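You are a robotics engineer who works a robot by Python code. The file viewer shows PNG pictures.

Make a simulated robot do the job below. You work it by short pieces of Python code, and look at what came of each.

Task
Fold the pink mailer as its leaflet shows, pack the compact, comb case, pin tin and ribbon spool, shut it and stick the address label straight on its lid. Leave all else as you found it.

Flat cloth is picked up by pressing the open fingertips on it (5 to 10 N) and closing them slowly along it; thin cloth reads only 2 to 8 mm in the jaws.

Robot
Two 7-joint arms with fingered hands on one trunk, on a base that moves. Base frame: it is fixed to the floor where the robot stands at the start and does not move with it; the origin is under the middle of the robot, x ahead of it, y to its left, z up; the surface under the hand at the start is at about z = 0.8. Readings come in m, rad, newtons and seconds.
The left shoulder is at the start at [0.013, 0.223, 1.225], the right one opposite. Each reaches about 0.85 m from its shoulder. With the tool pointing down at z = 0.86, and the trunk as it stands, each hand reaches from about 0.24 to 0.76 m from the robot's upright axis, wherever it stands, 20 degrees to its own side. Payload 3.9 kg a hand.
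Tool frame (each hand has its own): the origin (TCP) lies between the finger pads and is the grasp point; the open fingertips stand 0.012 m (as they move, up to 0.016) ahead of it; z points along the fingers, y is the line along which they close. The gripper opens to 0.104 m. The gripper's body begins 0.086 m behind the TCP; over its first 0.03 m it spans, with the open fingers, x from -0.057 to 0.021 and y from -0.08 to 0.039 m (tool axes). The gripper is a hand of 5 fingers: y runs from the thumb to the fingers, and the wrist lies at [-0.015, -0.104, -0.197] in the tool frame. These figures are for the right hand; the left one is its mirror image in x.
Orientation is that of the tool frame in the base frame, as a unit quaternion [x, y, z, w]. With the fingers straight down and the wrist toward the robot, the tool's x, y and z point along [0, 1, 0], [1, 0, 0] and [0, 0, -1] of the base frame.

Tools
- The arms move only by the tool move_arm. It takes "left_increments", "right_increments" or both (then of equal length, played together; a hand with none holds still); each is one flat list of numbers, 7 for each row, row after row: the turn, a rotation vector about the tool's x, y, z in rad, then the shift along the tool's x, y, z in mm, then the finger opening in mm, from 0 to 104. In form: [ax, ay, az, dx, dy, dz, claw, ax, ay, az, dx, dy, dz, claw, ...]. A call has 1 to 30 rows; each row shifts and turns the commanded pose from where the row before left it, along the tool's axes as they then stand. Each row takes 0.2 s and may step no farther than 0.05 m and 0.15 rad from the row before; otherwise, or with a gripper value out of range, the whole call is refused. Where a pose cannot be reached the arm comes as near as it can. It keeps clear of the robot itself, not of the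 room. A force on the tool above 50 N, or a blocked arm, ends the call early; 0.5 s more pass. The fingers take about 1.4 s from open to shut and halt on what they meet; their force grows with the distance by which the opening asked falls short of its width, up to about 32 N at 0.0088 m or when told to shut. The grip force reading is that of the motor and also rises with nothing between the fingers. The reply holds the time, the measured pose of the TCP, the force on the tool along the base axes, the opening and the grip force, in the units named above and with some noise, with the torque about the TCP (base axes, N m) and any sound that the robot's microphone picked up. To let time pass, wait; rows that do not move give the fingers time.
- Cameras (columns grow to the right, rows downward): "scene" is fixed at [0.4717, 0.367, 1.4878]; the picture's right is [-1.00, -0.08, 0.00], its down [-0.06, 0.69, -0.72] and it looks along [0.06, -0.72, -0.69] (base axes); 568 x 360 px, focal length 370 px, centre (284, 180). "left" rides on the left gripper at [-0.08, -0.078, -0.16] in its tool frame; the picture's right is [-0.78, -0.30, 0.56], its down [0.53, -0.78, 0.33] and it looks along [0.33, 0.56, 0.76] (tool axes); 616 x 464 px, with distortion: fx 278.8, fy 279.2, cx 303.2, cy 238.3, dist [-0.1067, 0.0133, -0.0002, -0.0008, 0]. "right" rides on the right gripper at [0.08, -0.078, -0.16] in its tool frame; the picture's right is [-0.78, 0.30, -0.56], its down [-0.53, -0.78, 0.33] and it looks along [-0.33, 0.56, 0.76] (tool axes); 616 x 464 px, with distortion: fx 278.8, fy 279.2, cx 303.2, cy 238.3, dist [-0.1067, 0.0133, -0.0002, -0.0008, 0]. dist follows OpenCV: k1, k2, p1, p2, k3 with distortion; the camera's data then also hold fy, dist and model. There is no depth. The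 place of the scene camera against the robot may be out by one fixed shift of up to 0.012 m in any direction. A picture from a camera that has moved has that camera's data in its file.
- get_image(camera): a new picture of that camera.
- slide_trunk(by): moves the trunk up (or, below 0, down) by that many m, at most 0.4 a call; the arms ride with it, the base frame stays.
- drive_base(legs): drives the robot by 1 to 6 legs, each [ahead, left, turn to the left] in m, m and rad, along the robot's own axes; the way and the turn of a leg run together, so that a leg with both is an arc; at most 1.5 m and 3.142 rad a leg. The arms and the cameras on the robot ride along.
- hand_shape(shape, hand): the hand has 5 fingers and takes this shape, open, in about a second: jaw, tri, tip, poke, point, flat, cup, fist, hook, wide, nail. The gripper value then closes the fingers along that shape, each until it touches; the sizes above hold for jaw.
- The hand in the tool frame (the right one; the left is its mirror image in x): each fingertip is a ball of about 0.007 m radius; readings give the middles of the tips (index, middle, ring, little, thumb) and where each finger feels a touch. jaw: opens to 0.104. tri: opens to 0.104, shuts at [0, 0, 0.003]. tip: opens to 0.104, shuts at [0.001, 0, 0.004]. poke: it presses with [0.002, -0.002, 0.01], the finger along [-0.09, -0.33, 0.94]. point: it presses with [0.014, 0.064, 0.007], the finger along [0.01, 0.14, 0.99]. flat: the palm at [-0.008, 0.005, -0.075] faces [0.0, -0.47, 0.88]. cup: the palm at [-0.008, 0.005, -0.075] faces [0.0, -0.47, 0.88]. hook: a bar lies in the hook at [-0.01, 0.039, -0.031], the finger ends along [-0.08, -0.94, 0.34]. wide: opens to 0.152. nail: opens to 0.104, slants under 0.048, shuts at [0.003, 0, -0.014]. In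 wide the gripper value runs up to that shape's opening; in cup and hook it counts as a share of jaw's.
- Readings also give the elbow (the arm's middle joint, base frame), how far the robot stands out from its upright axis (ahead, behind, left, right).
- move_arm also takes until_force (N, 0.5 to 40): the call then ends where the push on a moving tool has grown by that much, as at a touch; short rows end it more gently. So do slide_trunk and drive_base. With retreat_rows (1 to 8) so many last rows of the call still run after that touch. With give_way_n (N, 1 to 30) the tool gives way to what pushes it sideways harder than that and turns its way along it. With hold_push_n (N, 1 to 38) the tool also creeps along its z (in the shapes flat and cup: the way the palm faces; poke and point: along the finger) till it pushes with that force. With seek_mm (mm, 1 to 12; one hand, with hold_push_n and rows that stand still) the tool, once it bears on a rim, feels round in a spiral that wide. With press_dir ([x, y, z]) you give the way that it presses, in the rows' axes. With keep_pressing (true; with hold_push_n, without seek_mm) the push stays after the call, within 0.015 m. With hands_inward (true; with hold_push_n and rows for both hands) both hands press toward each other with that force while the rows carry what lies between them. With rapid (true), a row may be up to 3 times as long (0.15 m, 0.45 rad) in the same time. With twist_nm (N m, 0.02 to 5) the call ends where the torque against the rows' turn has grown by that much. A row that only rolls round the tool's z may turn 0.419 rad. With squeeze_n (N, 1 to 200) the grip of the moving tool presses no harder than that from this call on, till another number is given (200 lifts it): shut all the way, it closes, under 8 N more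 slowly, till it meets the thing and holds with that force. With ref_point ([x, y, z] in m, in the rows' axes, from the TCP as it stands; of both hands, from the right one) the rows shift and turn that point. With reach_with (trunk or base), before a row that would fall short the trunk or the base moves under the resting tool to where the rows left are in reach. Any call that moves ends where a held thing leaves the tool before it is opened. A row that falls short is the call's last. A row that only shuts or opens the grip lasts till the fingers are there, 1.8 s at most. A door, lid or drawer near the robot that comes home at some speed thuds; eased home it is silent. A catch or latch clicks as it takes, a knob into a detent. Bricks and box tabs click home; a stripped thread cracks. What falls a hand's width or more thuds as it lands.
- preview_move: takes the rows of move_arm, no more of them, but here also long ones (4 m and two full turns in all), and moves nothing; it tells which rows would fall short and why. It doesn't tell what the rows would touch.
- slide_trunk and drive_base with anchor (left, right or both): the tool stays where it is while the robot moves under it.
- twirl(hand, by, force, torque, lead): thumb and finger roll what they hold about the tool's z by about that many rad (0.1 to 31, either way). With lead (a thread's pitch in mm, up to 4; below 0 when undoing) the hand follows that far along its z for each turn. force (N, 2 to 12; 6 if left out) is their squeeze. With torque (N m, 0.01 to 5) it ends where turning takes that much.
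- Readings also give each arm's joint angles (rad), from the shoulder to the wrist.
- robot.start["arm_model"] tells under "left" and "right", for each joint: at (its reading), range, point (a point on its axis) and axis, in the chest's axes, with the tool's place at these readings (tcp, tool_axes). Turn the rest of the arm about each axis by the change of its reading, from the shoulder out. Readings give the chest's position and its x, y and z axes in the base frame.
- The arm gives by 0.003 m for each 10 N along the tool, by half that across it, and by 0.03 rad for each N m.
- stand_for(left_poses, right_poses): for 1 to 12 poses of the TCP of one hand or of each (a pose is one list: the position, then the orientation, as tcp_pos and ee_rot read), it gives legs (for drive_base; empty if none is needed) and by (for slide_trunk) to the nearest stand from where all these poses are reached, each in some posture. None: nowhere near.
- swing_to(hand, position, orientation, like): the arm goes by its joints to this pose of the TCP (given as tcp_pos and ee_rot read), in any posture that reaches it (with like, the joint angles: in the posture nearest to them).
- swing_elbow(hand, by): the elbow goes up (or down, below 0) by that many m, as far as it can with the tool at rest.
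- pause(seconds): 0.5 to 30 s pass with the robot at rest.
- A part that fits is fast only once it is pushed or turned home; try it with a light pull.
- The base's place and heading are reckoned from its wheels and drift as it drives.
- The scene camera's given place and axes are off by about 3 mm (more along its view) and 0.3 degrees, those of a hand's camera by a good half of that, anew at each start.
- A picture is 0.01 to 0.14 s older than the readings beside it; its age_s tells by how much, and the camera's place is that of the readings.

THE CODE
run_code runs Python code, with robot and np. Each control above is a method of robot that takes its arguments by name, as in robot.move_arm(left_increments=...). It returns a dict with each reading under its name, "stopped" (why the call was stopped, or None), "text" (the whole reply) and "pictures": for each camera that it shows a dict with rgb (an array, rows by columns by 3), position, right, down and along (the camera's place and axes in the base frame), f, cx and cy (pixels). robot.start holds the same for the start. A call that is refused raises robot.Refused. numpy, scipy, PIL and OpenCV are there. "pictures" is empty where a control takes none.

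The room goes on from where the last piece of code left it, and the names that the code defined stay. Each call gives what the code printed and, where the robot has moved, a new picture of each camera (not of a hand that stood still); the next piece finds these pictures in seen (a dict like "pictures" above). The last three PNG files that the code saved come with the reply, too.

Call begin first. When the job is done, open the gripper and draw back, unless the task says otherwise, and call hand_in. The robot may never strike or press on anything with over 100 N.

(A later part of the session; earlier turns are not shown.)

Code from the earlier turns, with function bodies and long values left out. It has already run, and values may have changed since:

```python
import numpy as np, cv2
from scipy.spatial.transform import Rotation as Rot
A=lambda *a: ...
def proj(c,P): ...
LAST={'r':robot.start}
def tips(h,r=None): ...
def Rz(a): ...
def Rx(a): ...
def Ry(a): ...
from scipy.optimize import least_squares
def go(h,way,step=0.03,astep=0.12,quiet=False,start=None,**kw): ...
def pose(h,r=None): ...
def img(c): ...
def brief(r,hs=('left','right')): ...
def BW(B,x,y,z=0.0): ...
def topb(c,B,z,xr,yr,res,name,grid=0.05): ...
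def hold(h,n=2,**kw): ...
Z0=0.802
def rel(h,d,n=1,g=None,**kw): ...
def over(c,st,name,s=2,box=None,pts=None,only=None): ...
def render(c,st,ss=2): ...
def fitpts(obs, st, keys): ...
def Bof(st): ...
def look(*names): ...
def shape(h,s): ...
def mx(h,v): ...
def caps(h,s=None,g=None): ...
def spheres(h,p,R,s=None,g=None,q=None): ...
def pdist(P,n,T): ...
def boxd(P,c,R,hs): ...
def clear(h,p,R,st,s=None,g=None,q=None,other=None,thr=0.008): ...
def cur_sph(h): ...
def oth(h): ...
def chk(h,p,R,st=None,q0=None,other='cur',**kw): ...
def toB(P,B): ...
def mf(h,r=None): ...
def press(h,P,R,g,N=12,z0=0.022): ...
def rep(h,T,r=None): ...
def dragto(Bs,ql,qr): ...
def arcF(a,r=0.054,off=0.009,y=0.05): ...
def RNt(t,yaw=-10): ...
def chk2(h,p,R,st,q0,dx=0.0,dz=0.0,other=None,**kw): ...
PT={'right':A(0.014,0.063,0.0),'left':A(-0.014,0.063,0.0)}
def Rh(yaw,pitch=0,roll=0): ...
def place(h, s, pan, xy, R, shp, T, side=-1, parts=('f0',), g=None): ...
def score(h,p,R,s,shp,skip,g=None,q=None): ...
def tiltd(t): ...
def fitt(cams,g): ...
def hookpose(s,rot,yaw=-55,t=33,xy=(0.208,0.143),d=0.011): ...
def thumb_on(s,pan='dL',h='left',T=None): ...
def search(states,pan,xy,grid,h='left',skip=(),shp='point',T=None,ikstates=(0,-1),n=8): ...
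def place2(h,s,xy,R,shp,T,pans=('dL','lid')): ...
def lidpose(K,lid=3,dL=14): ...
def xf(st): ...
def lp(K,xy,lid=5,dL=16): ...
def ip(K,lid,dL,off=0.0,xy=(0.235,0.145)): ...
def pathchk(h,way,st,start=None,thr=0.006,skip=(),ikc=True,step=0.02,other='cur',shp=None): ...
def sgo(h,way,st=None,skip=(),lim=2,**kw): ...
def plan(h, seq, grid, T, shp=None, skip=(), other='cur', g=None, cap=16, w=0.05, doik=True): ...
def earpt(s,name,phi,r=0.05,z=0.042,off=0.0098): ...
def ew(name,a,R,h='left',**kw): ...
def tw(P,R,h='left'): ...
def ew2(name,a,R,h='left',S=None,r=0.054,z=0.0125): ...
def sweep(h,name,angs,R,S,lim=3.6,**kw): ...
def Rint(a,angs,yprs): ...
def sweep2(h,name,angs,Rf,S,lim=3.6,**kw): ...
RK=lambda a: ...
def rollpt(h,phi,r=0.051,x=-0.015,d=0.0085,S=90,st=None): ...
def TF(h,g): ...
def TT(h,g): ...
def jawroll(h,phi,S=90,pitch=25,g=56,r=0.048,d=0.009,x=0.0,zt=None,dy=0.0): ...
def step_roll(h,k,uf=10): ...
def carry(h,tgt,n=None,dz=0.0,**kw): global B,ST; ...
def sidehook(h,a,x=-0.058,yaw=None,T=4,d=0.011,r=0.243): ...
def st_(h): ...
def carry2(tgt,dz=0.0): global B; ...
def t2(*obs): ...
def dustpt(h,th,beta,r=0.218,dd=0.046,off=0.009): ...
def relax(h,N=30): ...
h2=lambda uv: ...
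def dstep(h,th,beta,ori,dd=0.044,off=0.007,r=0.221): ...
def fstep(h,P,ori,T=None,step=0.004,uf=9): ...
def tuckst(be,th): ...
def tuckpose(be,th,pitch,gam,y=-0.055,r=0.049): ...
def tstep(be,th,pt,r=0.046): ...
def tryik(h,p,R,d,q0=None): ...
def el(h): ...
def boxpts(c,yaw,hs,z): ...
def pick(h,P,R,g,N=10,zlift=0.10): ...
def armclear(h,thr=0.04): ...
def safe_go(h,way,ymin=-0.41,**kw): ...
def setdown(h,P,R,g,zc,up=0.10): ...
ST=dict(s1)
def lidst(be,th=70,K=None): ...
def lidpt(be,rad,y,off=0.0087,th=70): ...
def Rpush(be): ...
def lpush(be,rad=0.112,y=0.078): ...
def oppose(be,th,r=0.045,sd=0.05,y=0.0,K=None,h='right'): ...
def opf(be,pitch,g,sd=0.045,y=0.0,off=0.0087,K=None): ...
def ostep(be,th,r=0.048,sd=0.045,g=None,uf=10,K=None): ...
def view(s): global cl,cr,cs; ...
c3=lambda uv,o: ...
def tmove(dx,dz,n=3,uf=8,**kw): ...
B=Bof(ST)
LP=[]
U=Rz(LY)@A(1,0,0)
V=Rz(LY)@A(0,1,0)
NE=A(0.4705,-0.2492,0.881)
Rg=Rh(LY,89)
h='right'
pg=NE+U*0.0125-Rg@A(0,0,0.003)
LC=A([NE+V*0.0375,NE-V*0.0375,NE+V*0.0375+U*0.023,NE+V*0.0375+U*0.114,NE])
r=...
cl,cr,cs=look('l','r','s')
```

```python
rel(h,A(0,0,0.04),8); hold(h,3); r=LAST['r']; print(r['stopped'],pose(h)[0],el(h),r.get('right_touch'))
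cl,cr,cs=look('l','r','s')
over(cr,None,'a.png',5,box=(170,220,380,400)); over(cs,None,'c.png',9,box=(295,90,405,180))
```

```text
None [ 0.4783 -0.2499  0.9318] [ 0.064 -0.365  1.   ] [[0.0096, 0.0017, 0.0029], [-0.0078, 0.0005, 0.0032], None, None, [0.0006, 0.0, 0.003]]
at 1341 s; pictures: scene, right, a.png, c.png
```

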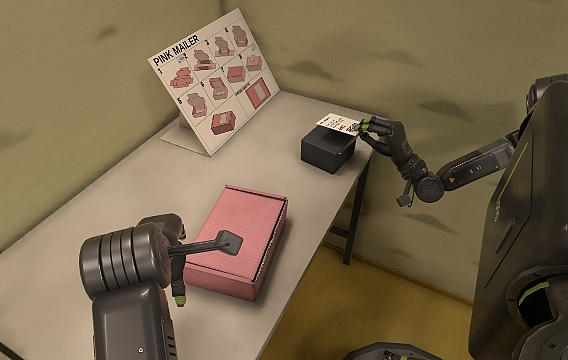

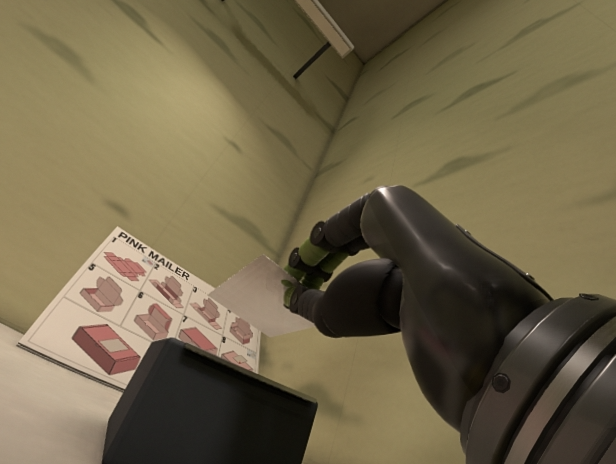

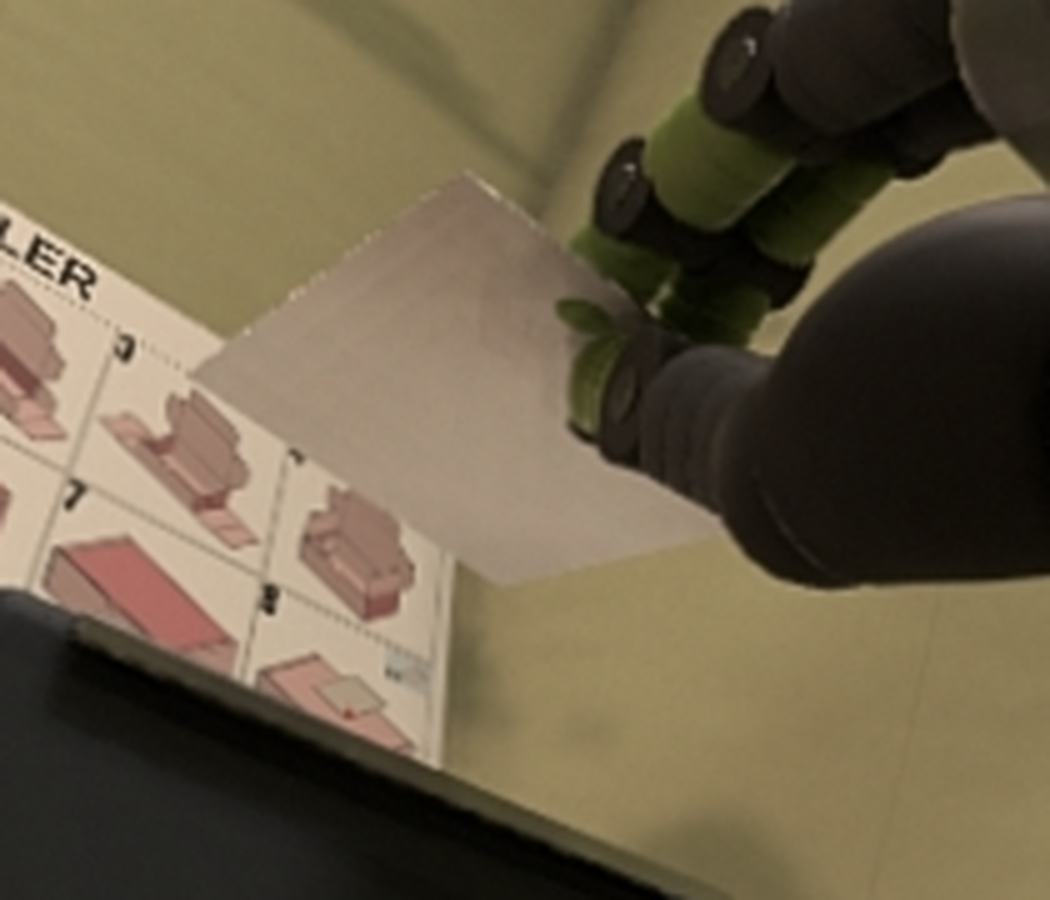

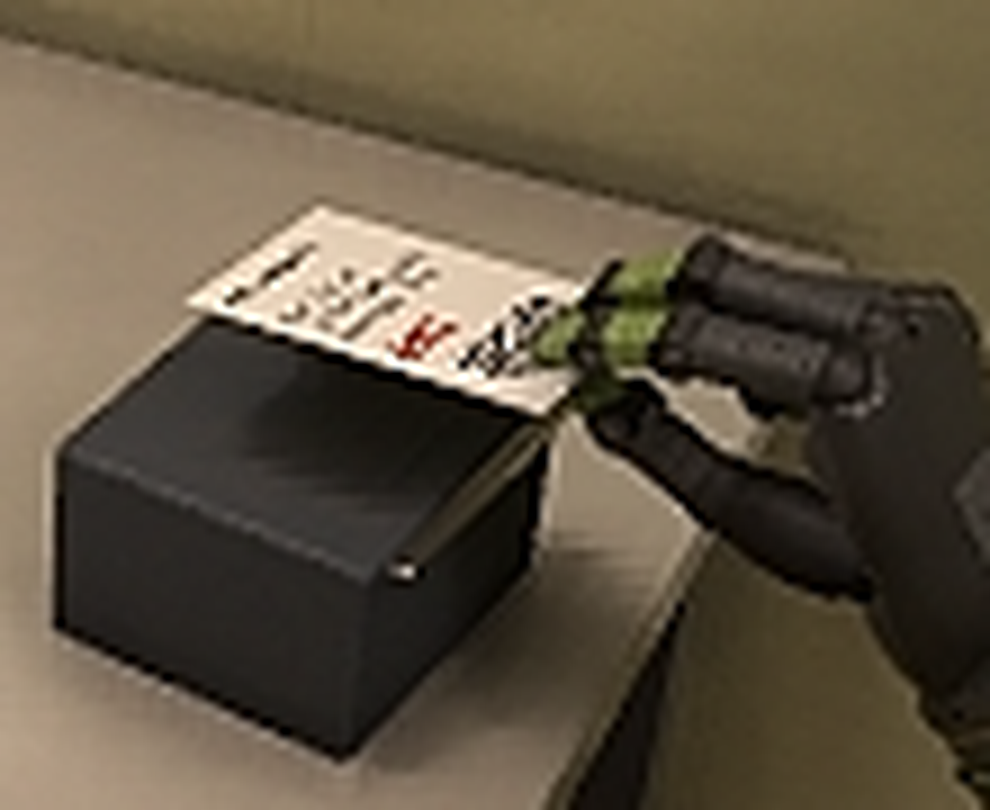

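```python
LL,LW=0.1137,0.075
LCOR={'nl':A(0,LW/2,0),'nr':A(0,-LW/2,0),'fl':A(LL,LW/2,0),'fr':A(LL,-LW/2,0)}   # x from near edge to far edge
cz=lambda uv,s,o:(A(uv)+0.5)/s-0.5+A(o)
def fitlabel(obs,p,R,x0=None,wp=1500,bias=None):
    R0=A([[0,0,1.],[1,0,0],[0,1,0]]).T   # label axes in tool axes
    def pose_(x): return p+R@(A(0,0.0005,-0.009)+x[:3]*0.001), R@R0@Rot.from_rotvec(np.radians(x[3:6])).as_matrix()
    def f(x):
        t,Q=pose_(x); r=[(proj(c,t+Q@LCOR[k])[0]-A(uv))*w for c,uv,k,w in obs]
        d=Q.T@(p+R@A(0,0.0007,0.003)-t)
        return np.concatenate(r+[[d[2]*wp,(d[0]-0.012)*300,d[1]*300]])
    s=least_squares(f,np.zeros(6) if x0 is None else x0); print('res',s.fun.round(1),'x',s.x.round(1)); t,Q=pose_(s.x)
    return R.T@(t-p),R.T@Q
p,R=pose(h)
csb=dict(cs); 
ob=[(cr,cz((468,172),5,(170,220)),'nl',1),(cr,cz((192,378),5,(170,220)),'fl',1),(cr,cz((503,587),5,(170,220)),'fr',1),
    (cs,cz((188+14,303),9,(295,90)),'fl',.7),(cs,cz((322+14,207),9,(295,90)),'fr',.7),(cs,cz((540+14,415),9,(295,90)),'nl',.7)]
tL,QL=fitlabel(ob,p,R); print(tL,Rot.from_matrix(R@QL).as_euler('ZYX',degrees=True))
def labpts(p,R): return A([p+R@(tL+QL@LCOR[k]) for k in ('nl','fl','fr','nr')])
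over(cr,None,'a.png',5,box=(170,220,380,400),pts=labpts(p,R))
```

```text
res [-0.1 -0.1 -0.1  0.1 -0.2 -0.1  0.3 -0.6  0.1 -0.2  0.2 -0.3  0.1  0.3  0.5] x [-1.6  0.8 -1.1  6.3  3.6 -0.7]
[-0.0016  0.0013 -0.0101] [-8.8485  4.5684  6.1695]
at 1341 s; pictures: a.png
```

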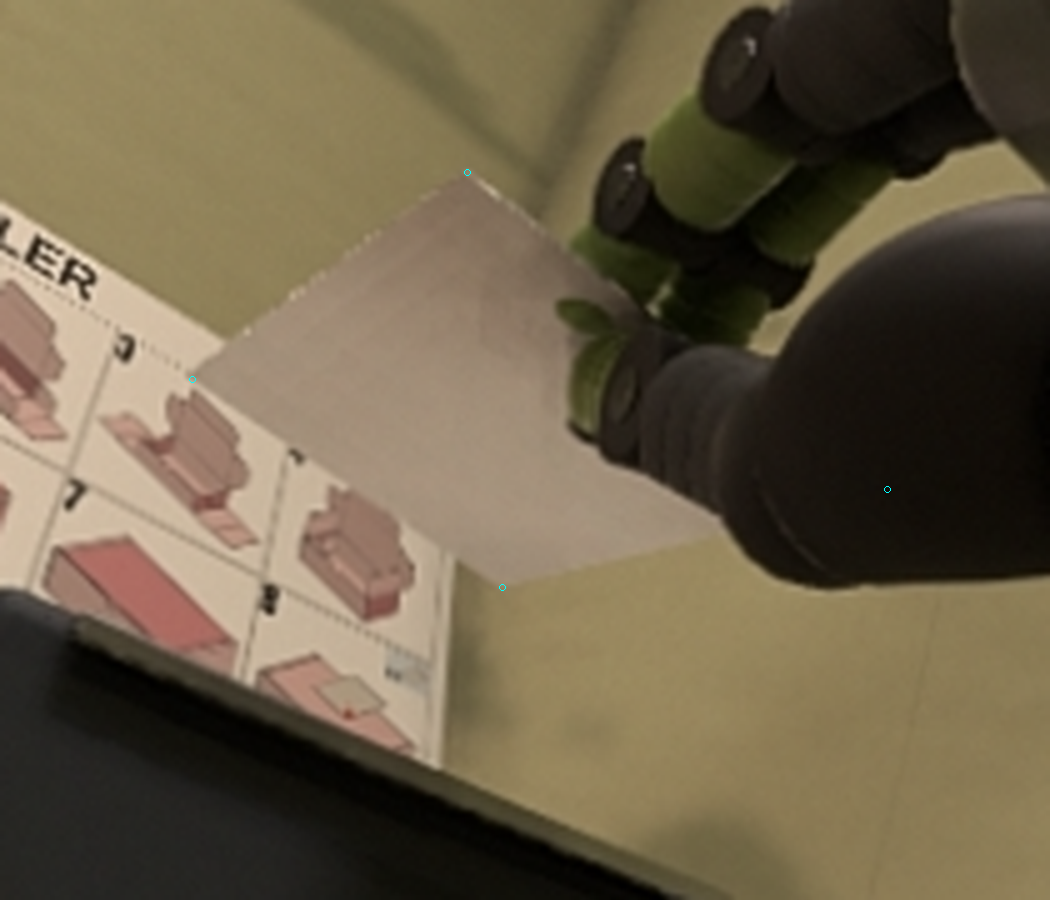

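```python
shape('left','point')
Rpin=Rh(B[2]-60,12)
sgo('left',[(BW(B,0.10,0.06,0.17)-Rpin@PT['left'],Rpin,104)],quiet=True)
cl=img('left'); cs=img('scene'); over(cl,None,'a.png',2)
topb(cl,B,Z0+0.069,(-0.10,0.10),(-0.135,0.135),0.00025,'b.png',0.02)
topb(LP[1],B,Z0+0.069,(-0.10,0.10),(-0.135,0.135),0.00025,'c.png',0.02)
```

```text
left point tips [[-0.0142, 0.0644, -0.0011], [0.0085, -0.0085, -0.0546], [0.0242, -0.009, -0.0585], [0.0382, -0.0102, -0.0606], [-0.0184, 0.0332, -0.0275]]
    > right_touch: [[0.0098, 0.0011, 0.0029], [-0.0066, -0.0001, 0.0033], -, -, [-0.0007, 0.0002, 0.003]]
   path left ikerr 0 q [ 1.05  0.68 -0.9   1.59  1.3  -1.02 -0.21] {}
at 1346 s; pictures: scene, left, a.png, b.png, c.png
```

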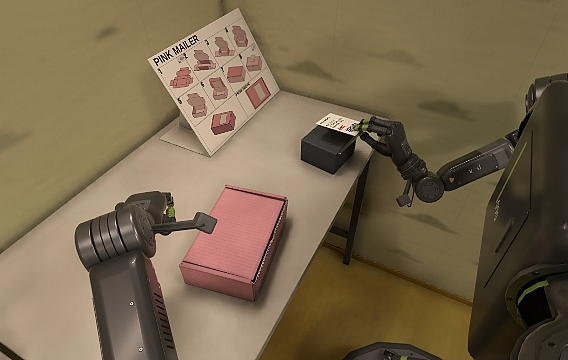

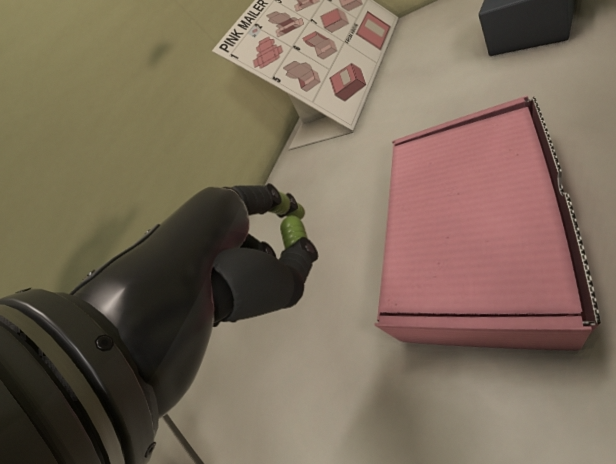

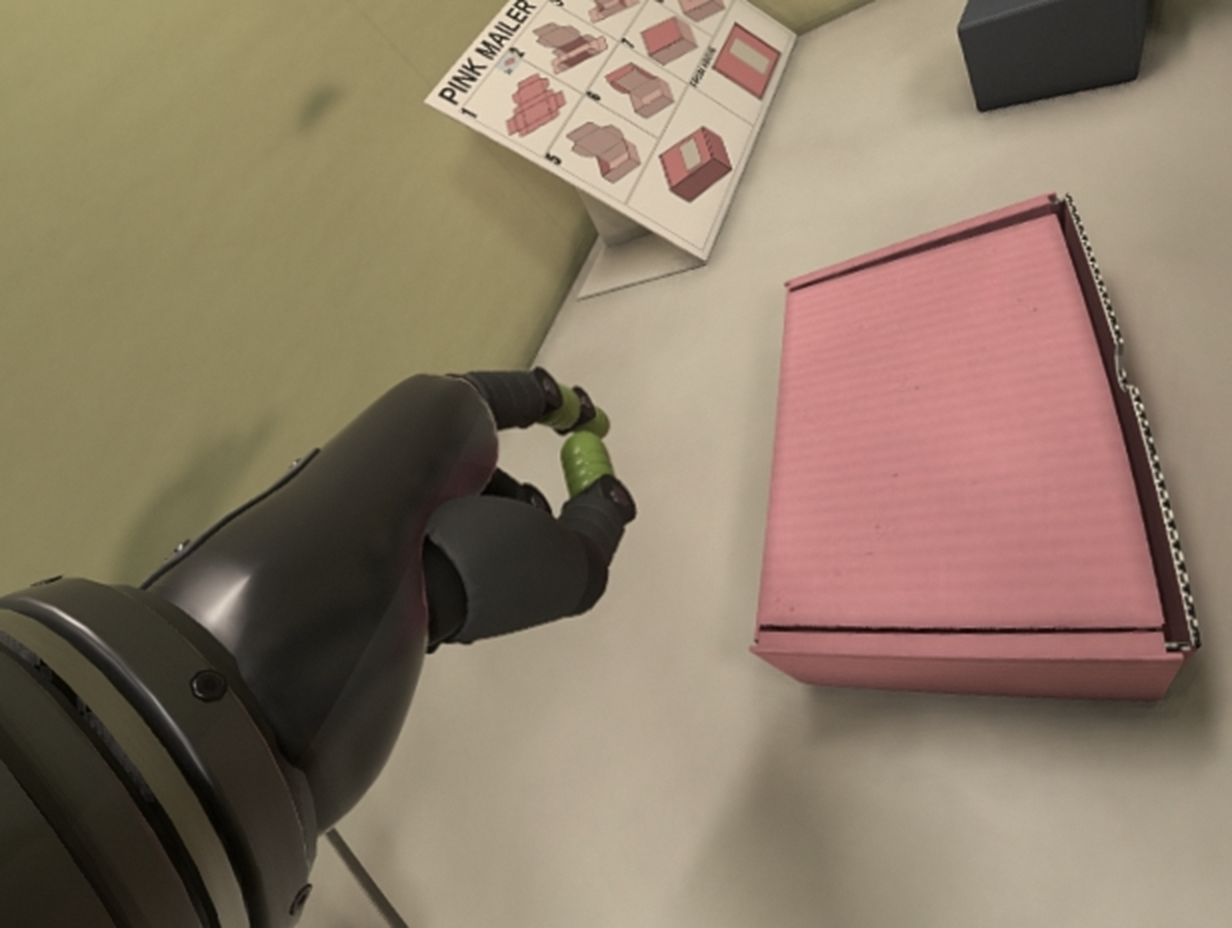

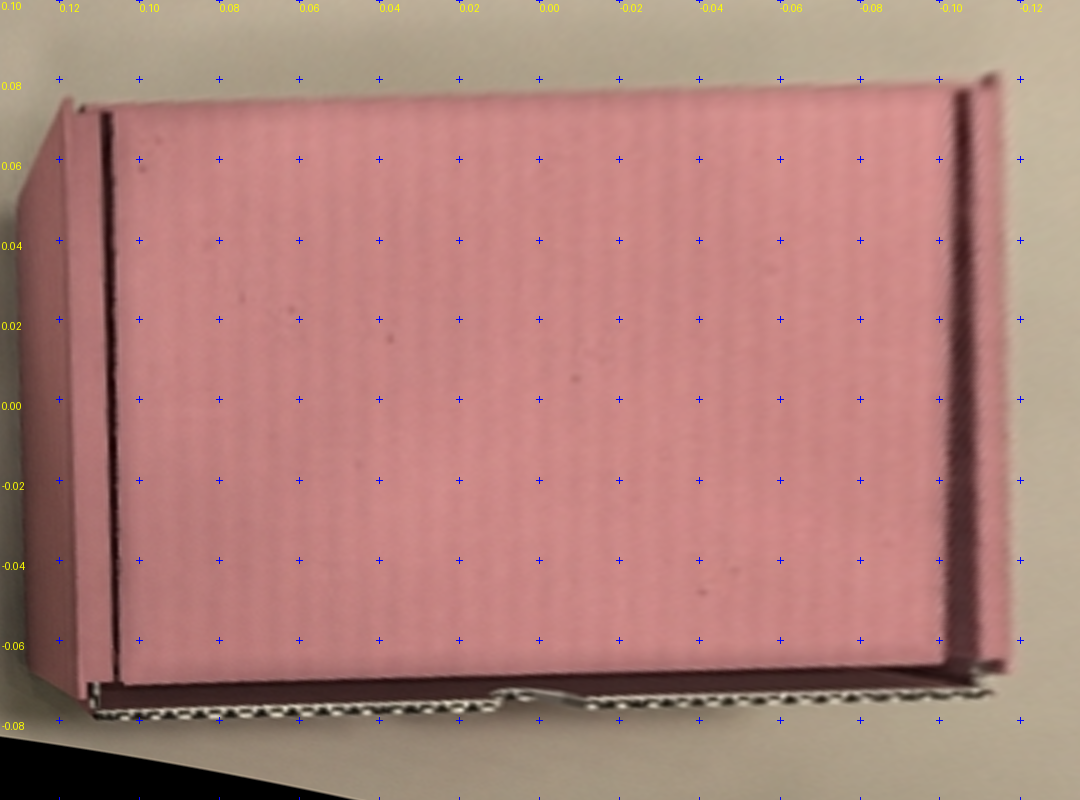

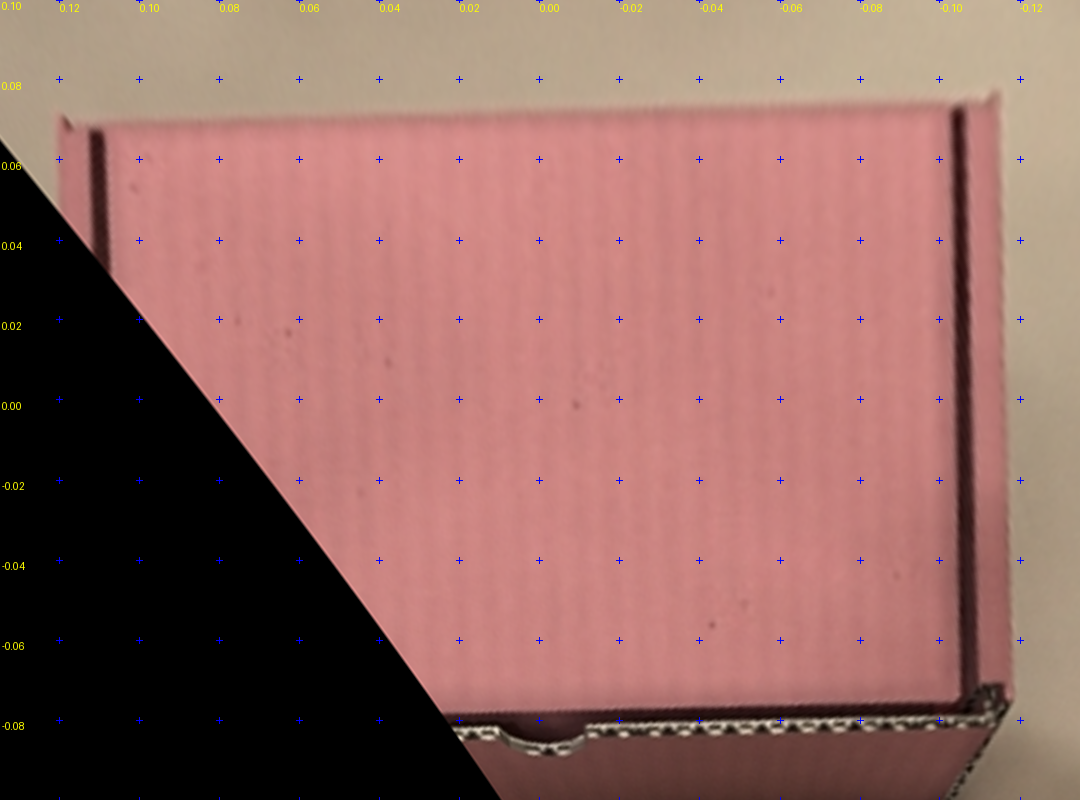

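```python
c0_=BW(B,0.001,0.002,0); BL=(c0_[0],c0_[1],11.2)
ST.update(x=c0_[0]-0.002,y=c0_[1],yaw=11.2,K=90,lid=91.5,F=87.5,tuck=86); B=Bof(ST)
def place(tilt,hz,dx=0.0,dy=0.0,dyaw=0.0,roll=0.0):
    Q=Rz(BL[2]+dyaw)@Ry(tilt)@Rx(roll); far=BW(BL,LL/2+dx,-0.019+dy,0.0697+hz); t=far-Q@A(LL,0,0)
    R=Q@QL.T; return t-R@tL,R
for tl in (15,17,19,21):
    p,R=place(tl,0); print(tl,end=''); q=chk('right',p,R,ST,q0=A(0.06,0.31,-0.81,1.84,-1.79,-0.73,1.88),g=0,other=None,thr=0.02)
O=spheres('right',p,R,g=0,q=q)
for yw,pt in ((-50,10),(-65,10),(-75,15)):
    Rp_=Rh(BL[2]+yw,pt); chk('left',BW(BL,0.053,-0.019,0.078)-Rp_@PT['left'],Rp_,ST,other=O,thr=0.04)
```

```text
15  p [0.575 0.097 0.898] ik 0.0mm 0.0deg [ 0.15  0.39 -0.91  1.74 -1.97 -0.8   2.06] el [ 0.18 -0.21  0.88] {'thenar-F': 7, 'thumb-F': 0, 'thenar-lid': 13, 'thumb-lid': 3, 'thenar-tuck': 13, 'thumb-tuck': 3}
17  p [0.576 0.097 0.901] ik 0.0mm 0.0deg [ 0.13  0.38 -0.88  1.78 -1.91 -0.75  2.  ] el [ 0.18 -0.21  0.88] {'thenar-F': 9, 'thumb-F': 4, 'thenar-lid': 16, 'thumb-lid': 8, 'thenar-tuck': 16, 'thumb-tuck': 8}
19  p [0.577 0.098 0.905] ik 0.0mm 0.0deg [ 0.12  0.37 -0.85  1.81 -1.85 -0.69  1.93] el [ 0.17 -0.2   0.87] {'thenar-F': 12, 'thumb-F': 9, 'thenar-lid': 18, 'thumb-lid': 12, 'thenar-tuck': 18, 'thumb-tuck': 12}
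21  p [0.578 0.098 0.908] ik 0.0mm 0.0deg [ 0.1   0.36 -0.82  1.85 -1.78 -0.64  1.85] el [ 0.17 -0.2   0.87] {'thenar-F': 15, 'thumb-F': 14, 'thumb-lid': 17, 'thumb-tuck': 17}
  p [0.63  0.164 0.869] ik 0.0mm 0.0deg [ 0.81  0.49 -0.93  1.75  0.69 -1.04  0.28] el [0.34 0.49 0.98] {'f0-K': 14, 'curl-K': 36, 'f0-lid': 2, 'thenar-lid': 33, 'curl-lid': 26, 'thumb-lid': 16, 'thenar-other': 30, 'thumb-other': 29}
  p [0.644 0.173 0.869] ik 0.0mm 0.0deg [ 0.92  0.53 -1.    1.59  1.1  -0.92 -0.14] el [0.36 0.5  1.01] {'f0-K': 14, 'thumb-K': 39, 'curl-K': 30, 'f0-lid': 2, 'thenar-lid': 32, 'curl-lid': 25, 'thumb-lid': 16}
  p [0.656 0.175 0.864] ik 0.0mm 0.0deg [ 0.9   0.52 -0.94  1.45  1.38 -0.88 -0.56] el [0.36 0.5  1.  ] {'f0-K': 14, 'thumb-K': 34, 'curl-K': 22, 'f0-lid': 2, 'thenar-lid': 24, 'curl-lid': 19, 'thumb-lid': 11}
at 1346 s; pictures: none, as the robot has not moved
```

```python
p1,R1=place(18,0.06); p2,R2=place(18,0.015)
way=[(A(0.50,-0.15,0.96),Rh(-3,87),0),(A(0.54,-0.02,0.97),Rh(5,82),0),(p1,R1,0)]
safe_go(h,way,step=0.02,ymin=-0.40)
go(h,[(p2,R2,0)],step=0.008,quiet=True); hold(h,3); p,R=pose(h); print((p-p2).round(4),Rot.from_matrix(R@R2.T).as_rotvec(degrees=True).round(2),LAST['r'].get('right_touch'))
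cl,cr,cs=look('l','r','s')
over(cr,None,'a.png',4,box=(100,200,380,420),pts=labpts(p,R)); over(cl,None,'b.png',3,box=(300,60,616,380),pts=labpts(p,R)); over(cs,None,'c.png',6,box=(160,160,330,320),pts=labpts(p,R))
```

```text
path right ikerr 0 q [-0.31  0.84 -0.5   2.06 -1.96 -1.14  2.3 ] {}
   arm [ 0.077 -0.334  0.963] {}
   path right ikerr 0 q [-0.08  0.58 -0.66  2.08 -1.88 -0.83  2.03] {}
   arm [ 0.124 -0.272  0.902] {}
   path right ikerr 0 q [ 0.08  0.33 -0.75  1.98 -1.69 -0.56  1.7 ] {}
   arm [ 0.165 -0.19   0.867] {}
[0.0009 0.0009 0.0005] [ 0.04  0.39 -0.37] [[0.0102, 0.0018, 0.0028], [-0.0064, 0.0004, 0.004], None, None, [0.0002, -0.0006, 0.0028]]
at 1355 s; pictures: scene, right, a.png, b.png, c.png
```

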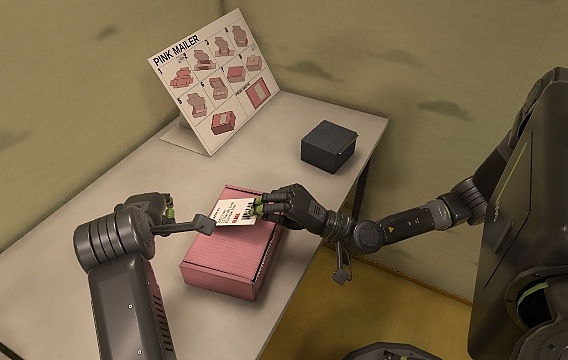

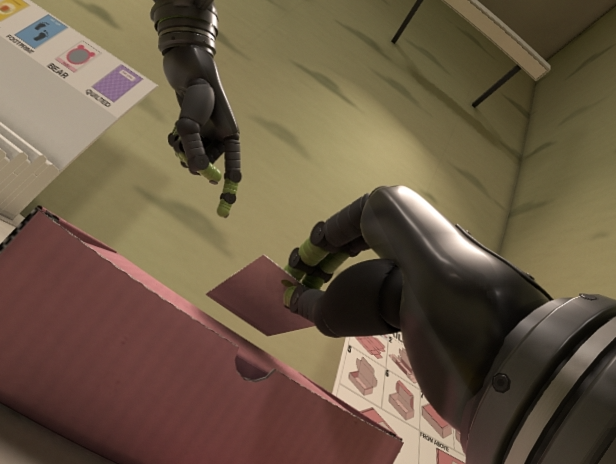

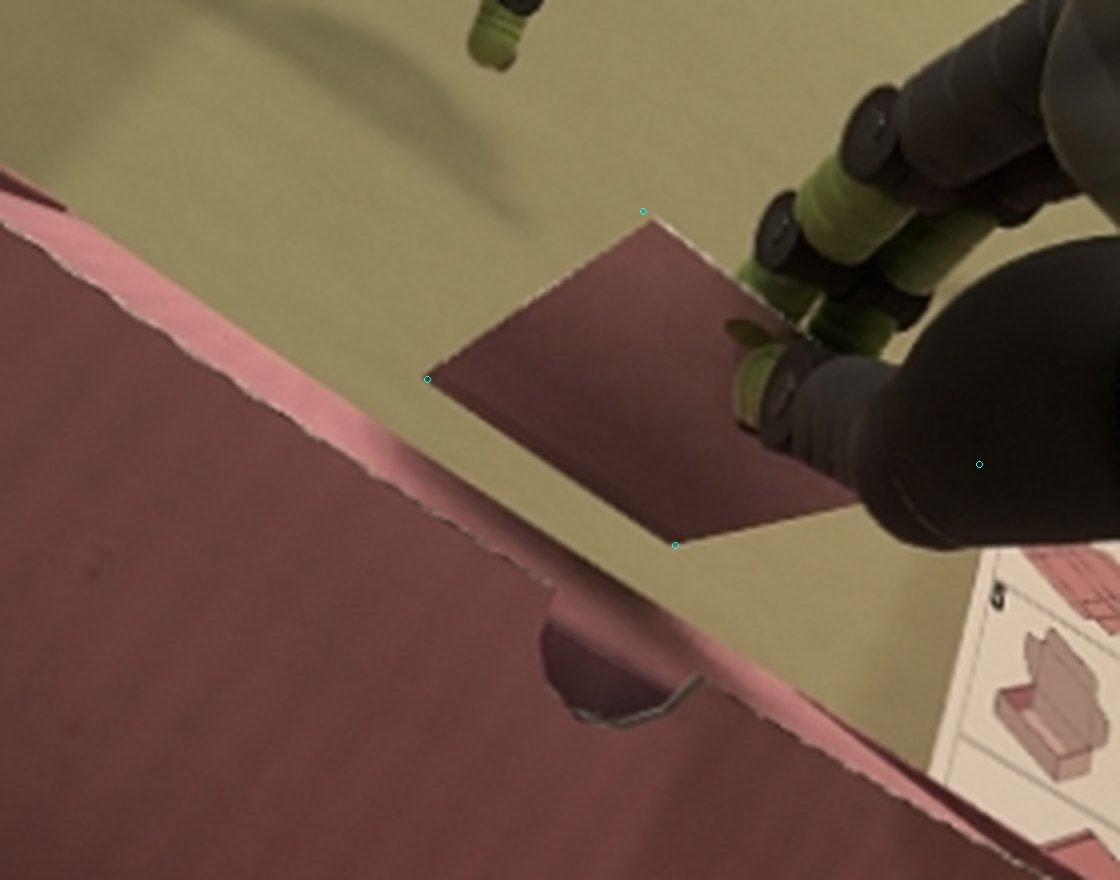

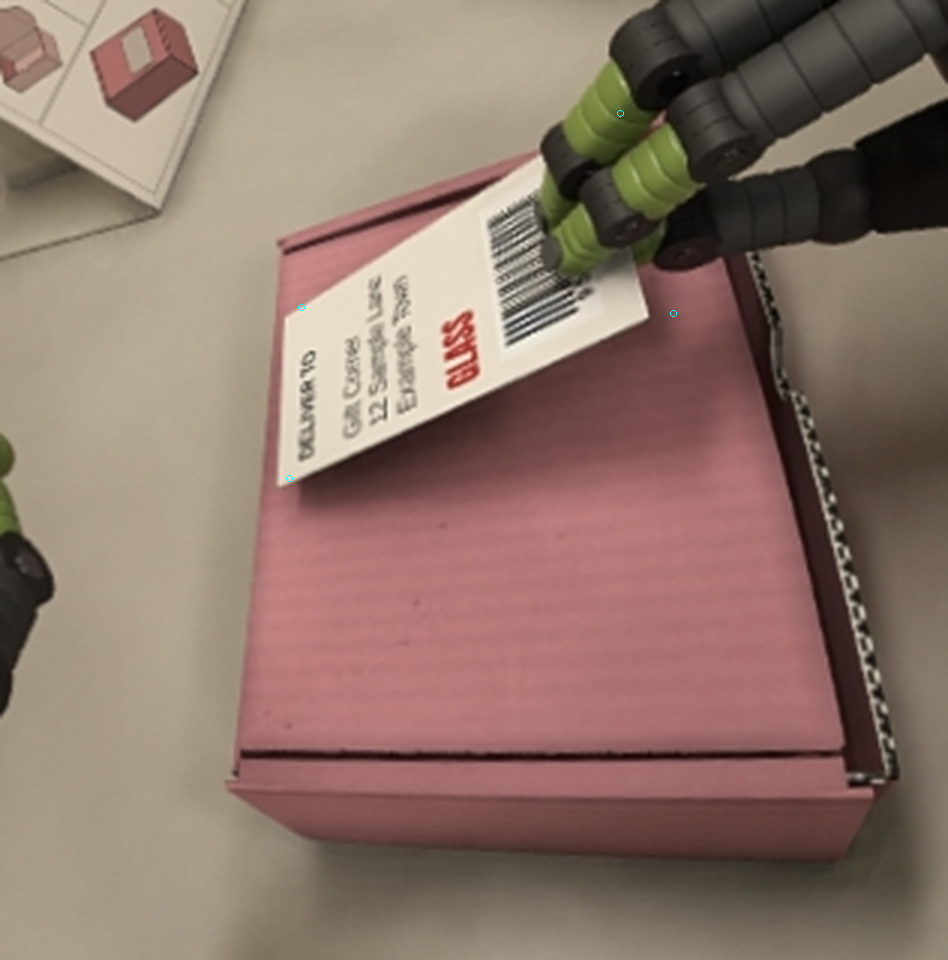

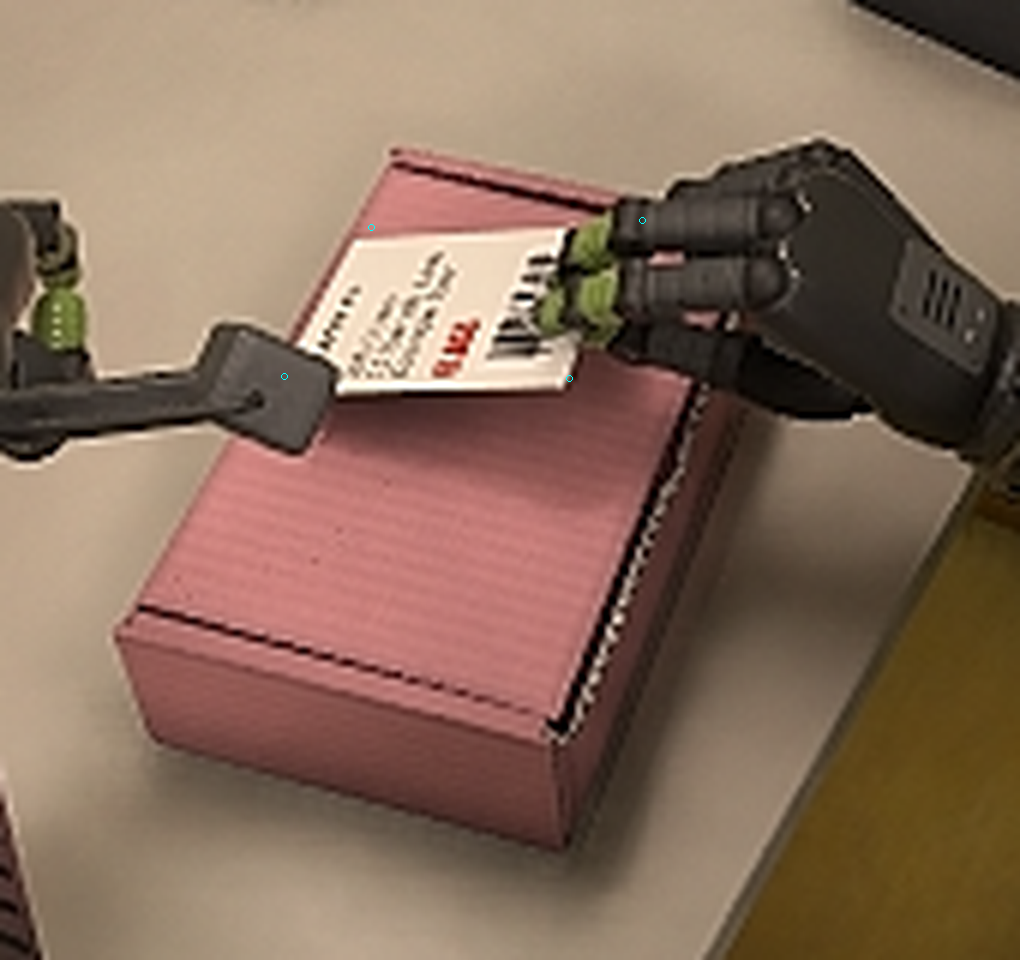

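```python
p3,R3=place(18,0.004,dx=-0.002)
go(h,[(p3,R3,0)],step=0.003,quiet=True); hold(h,3); p,R=pose(h); print((p-p3).round(4),Rot.from_matrix(R@R3.T).as_rotvec(degrees=True).round(2))
cl,cr,cs=look('l','r','s')
over(cr,None,'a.png',4,box=(100,200,380,420),pts=labpts(p,R))
topb(cl,BL,Z0+0.072,(-0.10,0.10),(-0.135,0.135),0.00025,'b.png',0.02)
topb(cs,BL,Z0+0.072,(-0.10,0.10),(-0.135,0.135),0.00025,'c.png',0.02)
```

```text
[-0.0012 -0.0006 -0.    ] [-0.22 -0.2   0.34]
at 1357 s; pictures: scene, right, a.png, b.png, c.png
```

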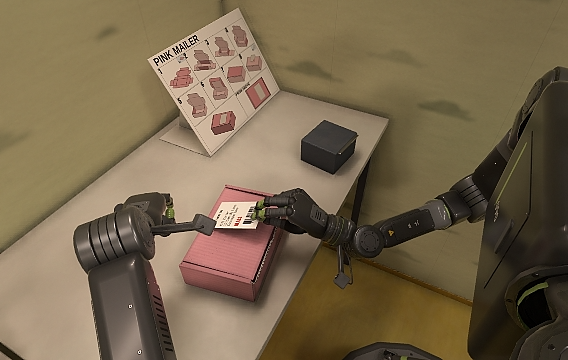

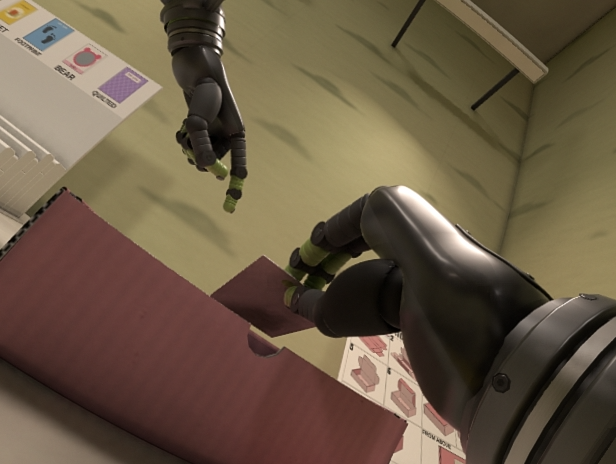

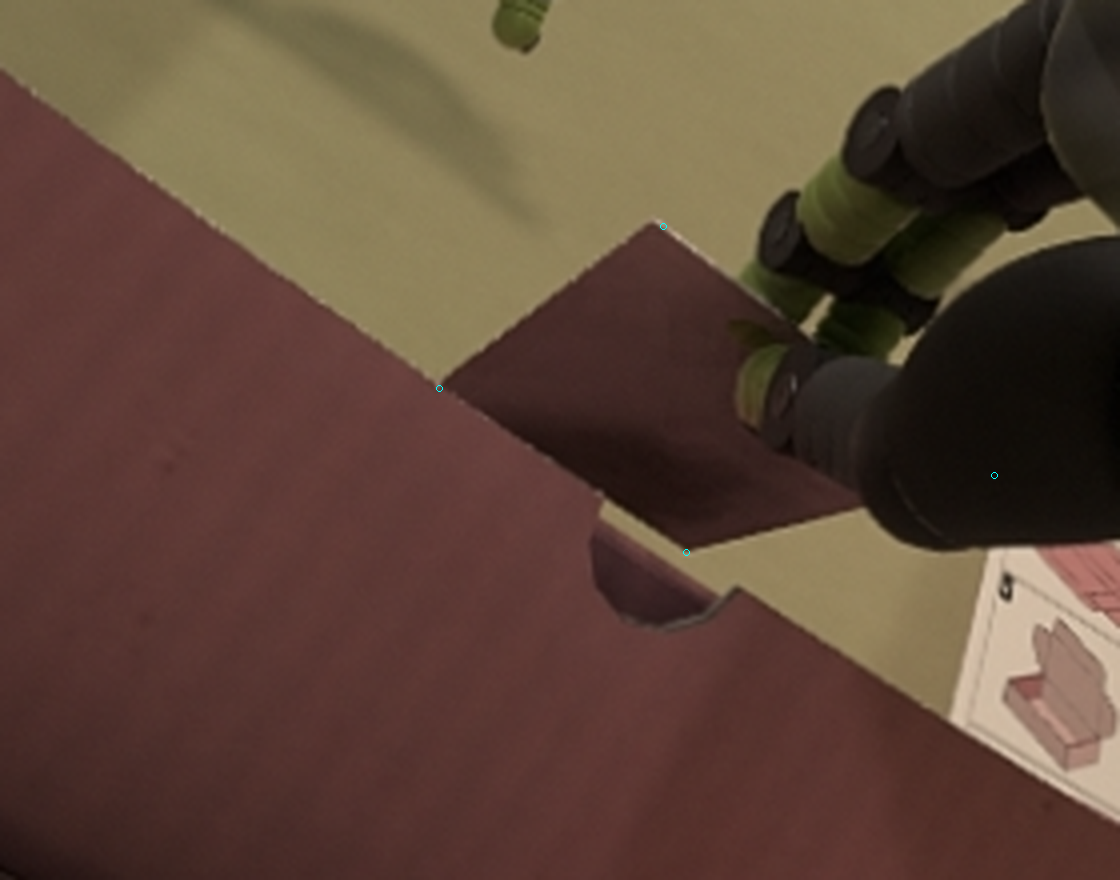

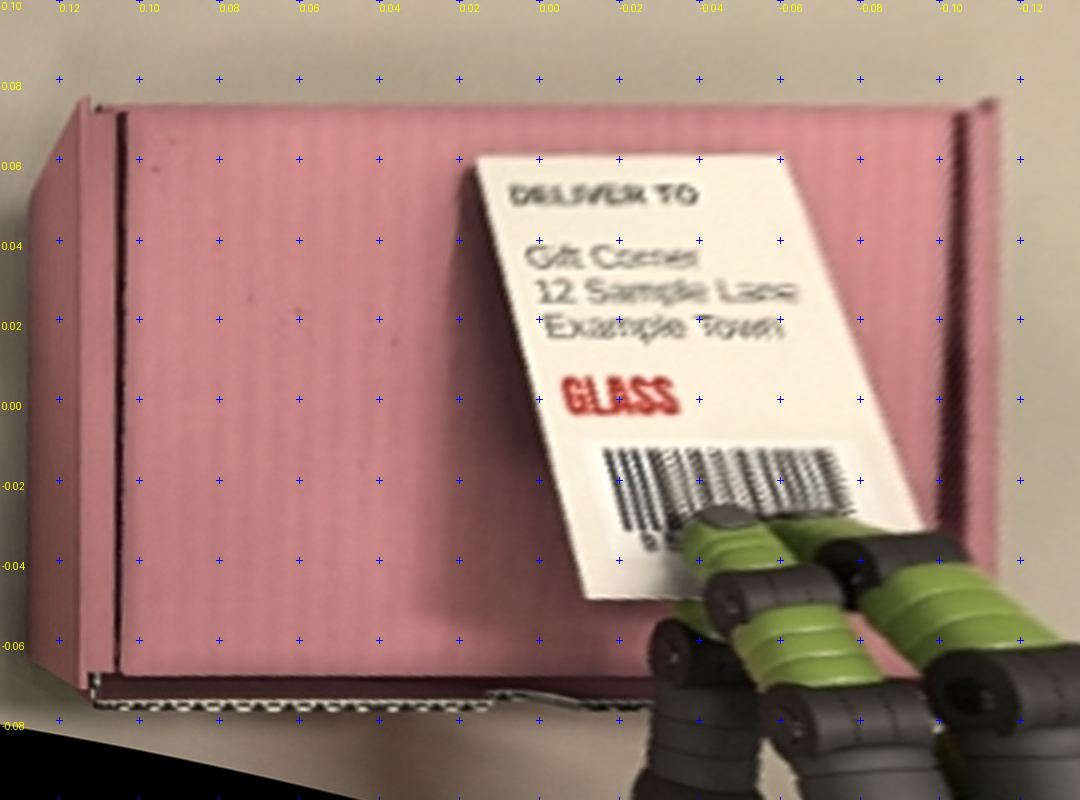

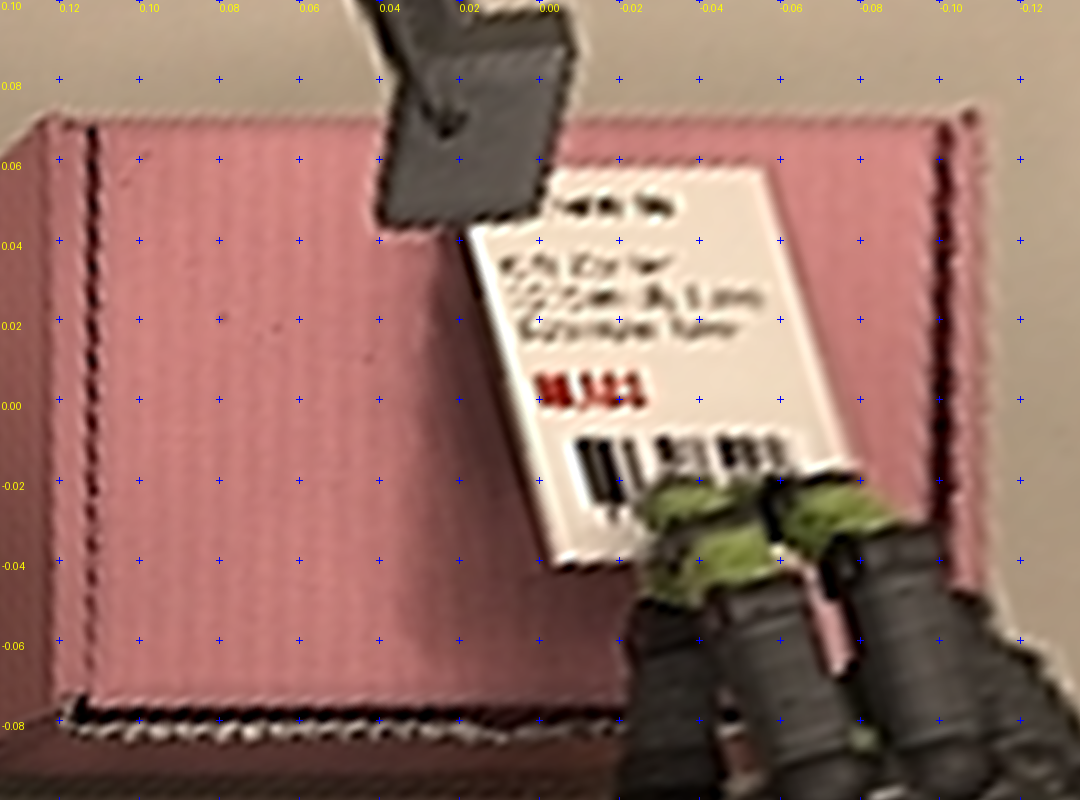

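```python
p,R=pose(h)
# small relative correction: -1 mm in x, -0.5 deg about the far edge, 5 mm down
far=BW(BL,0.059,-0.019,0.074); Q=Rz(-0.5)
go(h,[(far+Q@(p-far)+Rz(BL[2])@A(-0.001,0,-0.0052),Q@R,0,3)],quiet=True); hold(h,3); p,R=pose(h); print([(toB(x,BL)*1000).round(1) for x in labpts(p,R)],mf(h).round(2),LAST['r'].get('right_touch'))
PT['left']=A(-0.014,0.0635,0)
Rpin=Rh(BL[2]-65,8)
sgo('left',[(BW(BL,0.07,-0.01,0.125)-Rpin@PT['left'],Rpin,104),(BW(BL,0.055,-0.019,0.09)-Rpin@PT['left'],Rpin,104)],quiet=True,step=0.015); hold('left',3)
print(toB(tips('left')[0],BL))
cl,cr,cs=look('l','r','s')
over(cr,None,'a.png',4,box=(100,200,380,420),pts=labpts(p,R))
topb(cl,BL,Z0+0.070,(-0.10,0.10),(-0.135,0.135),0.00025,'b.png',0.02)
over(cl,None,'c.png',2,pts=tips('left')[:1])
```

```text
[array([-54.5,  17.8, 103.6]), array([53.6, 17.5, 68.5]), array([ 53.5, -57.5,  68.8]), array([-54.7, -57.2, 103.8])] [0.28 0.04 0.  ] [[0.0088, 0.0022, 0.0041], [-0.0089, -0.0002, 0.0035], None, None, [-0.0008, -0.0002, 0.0033]]
   path left ikerr 0 q [ 0.97  0.53 -1.01  1.59  1.11 -0.98 -0.11] {}
[ 0.0548 -0.0197  0.0909]
at 1361 s; pictures: scene, right, left, a.png, b.png, c.png
```

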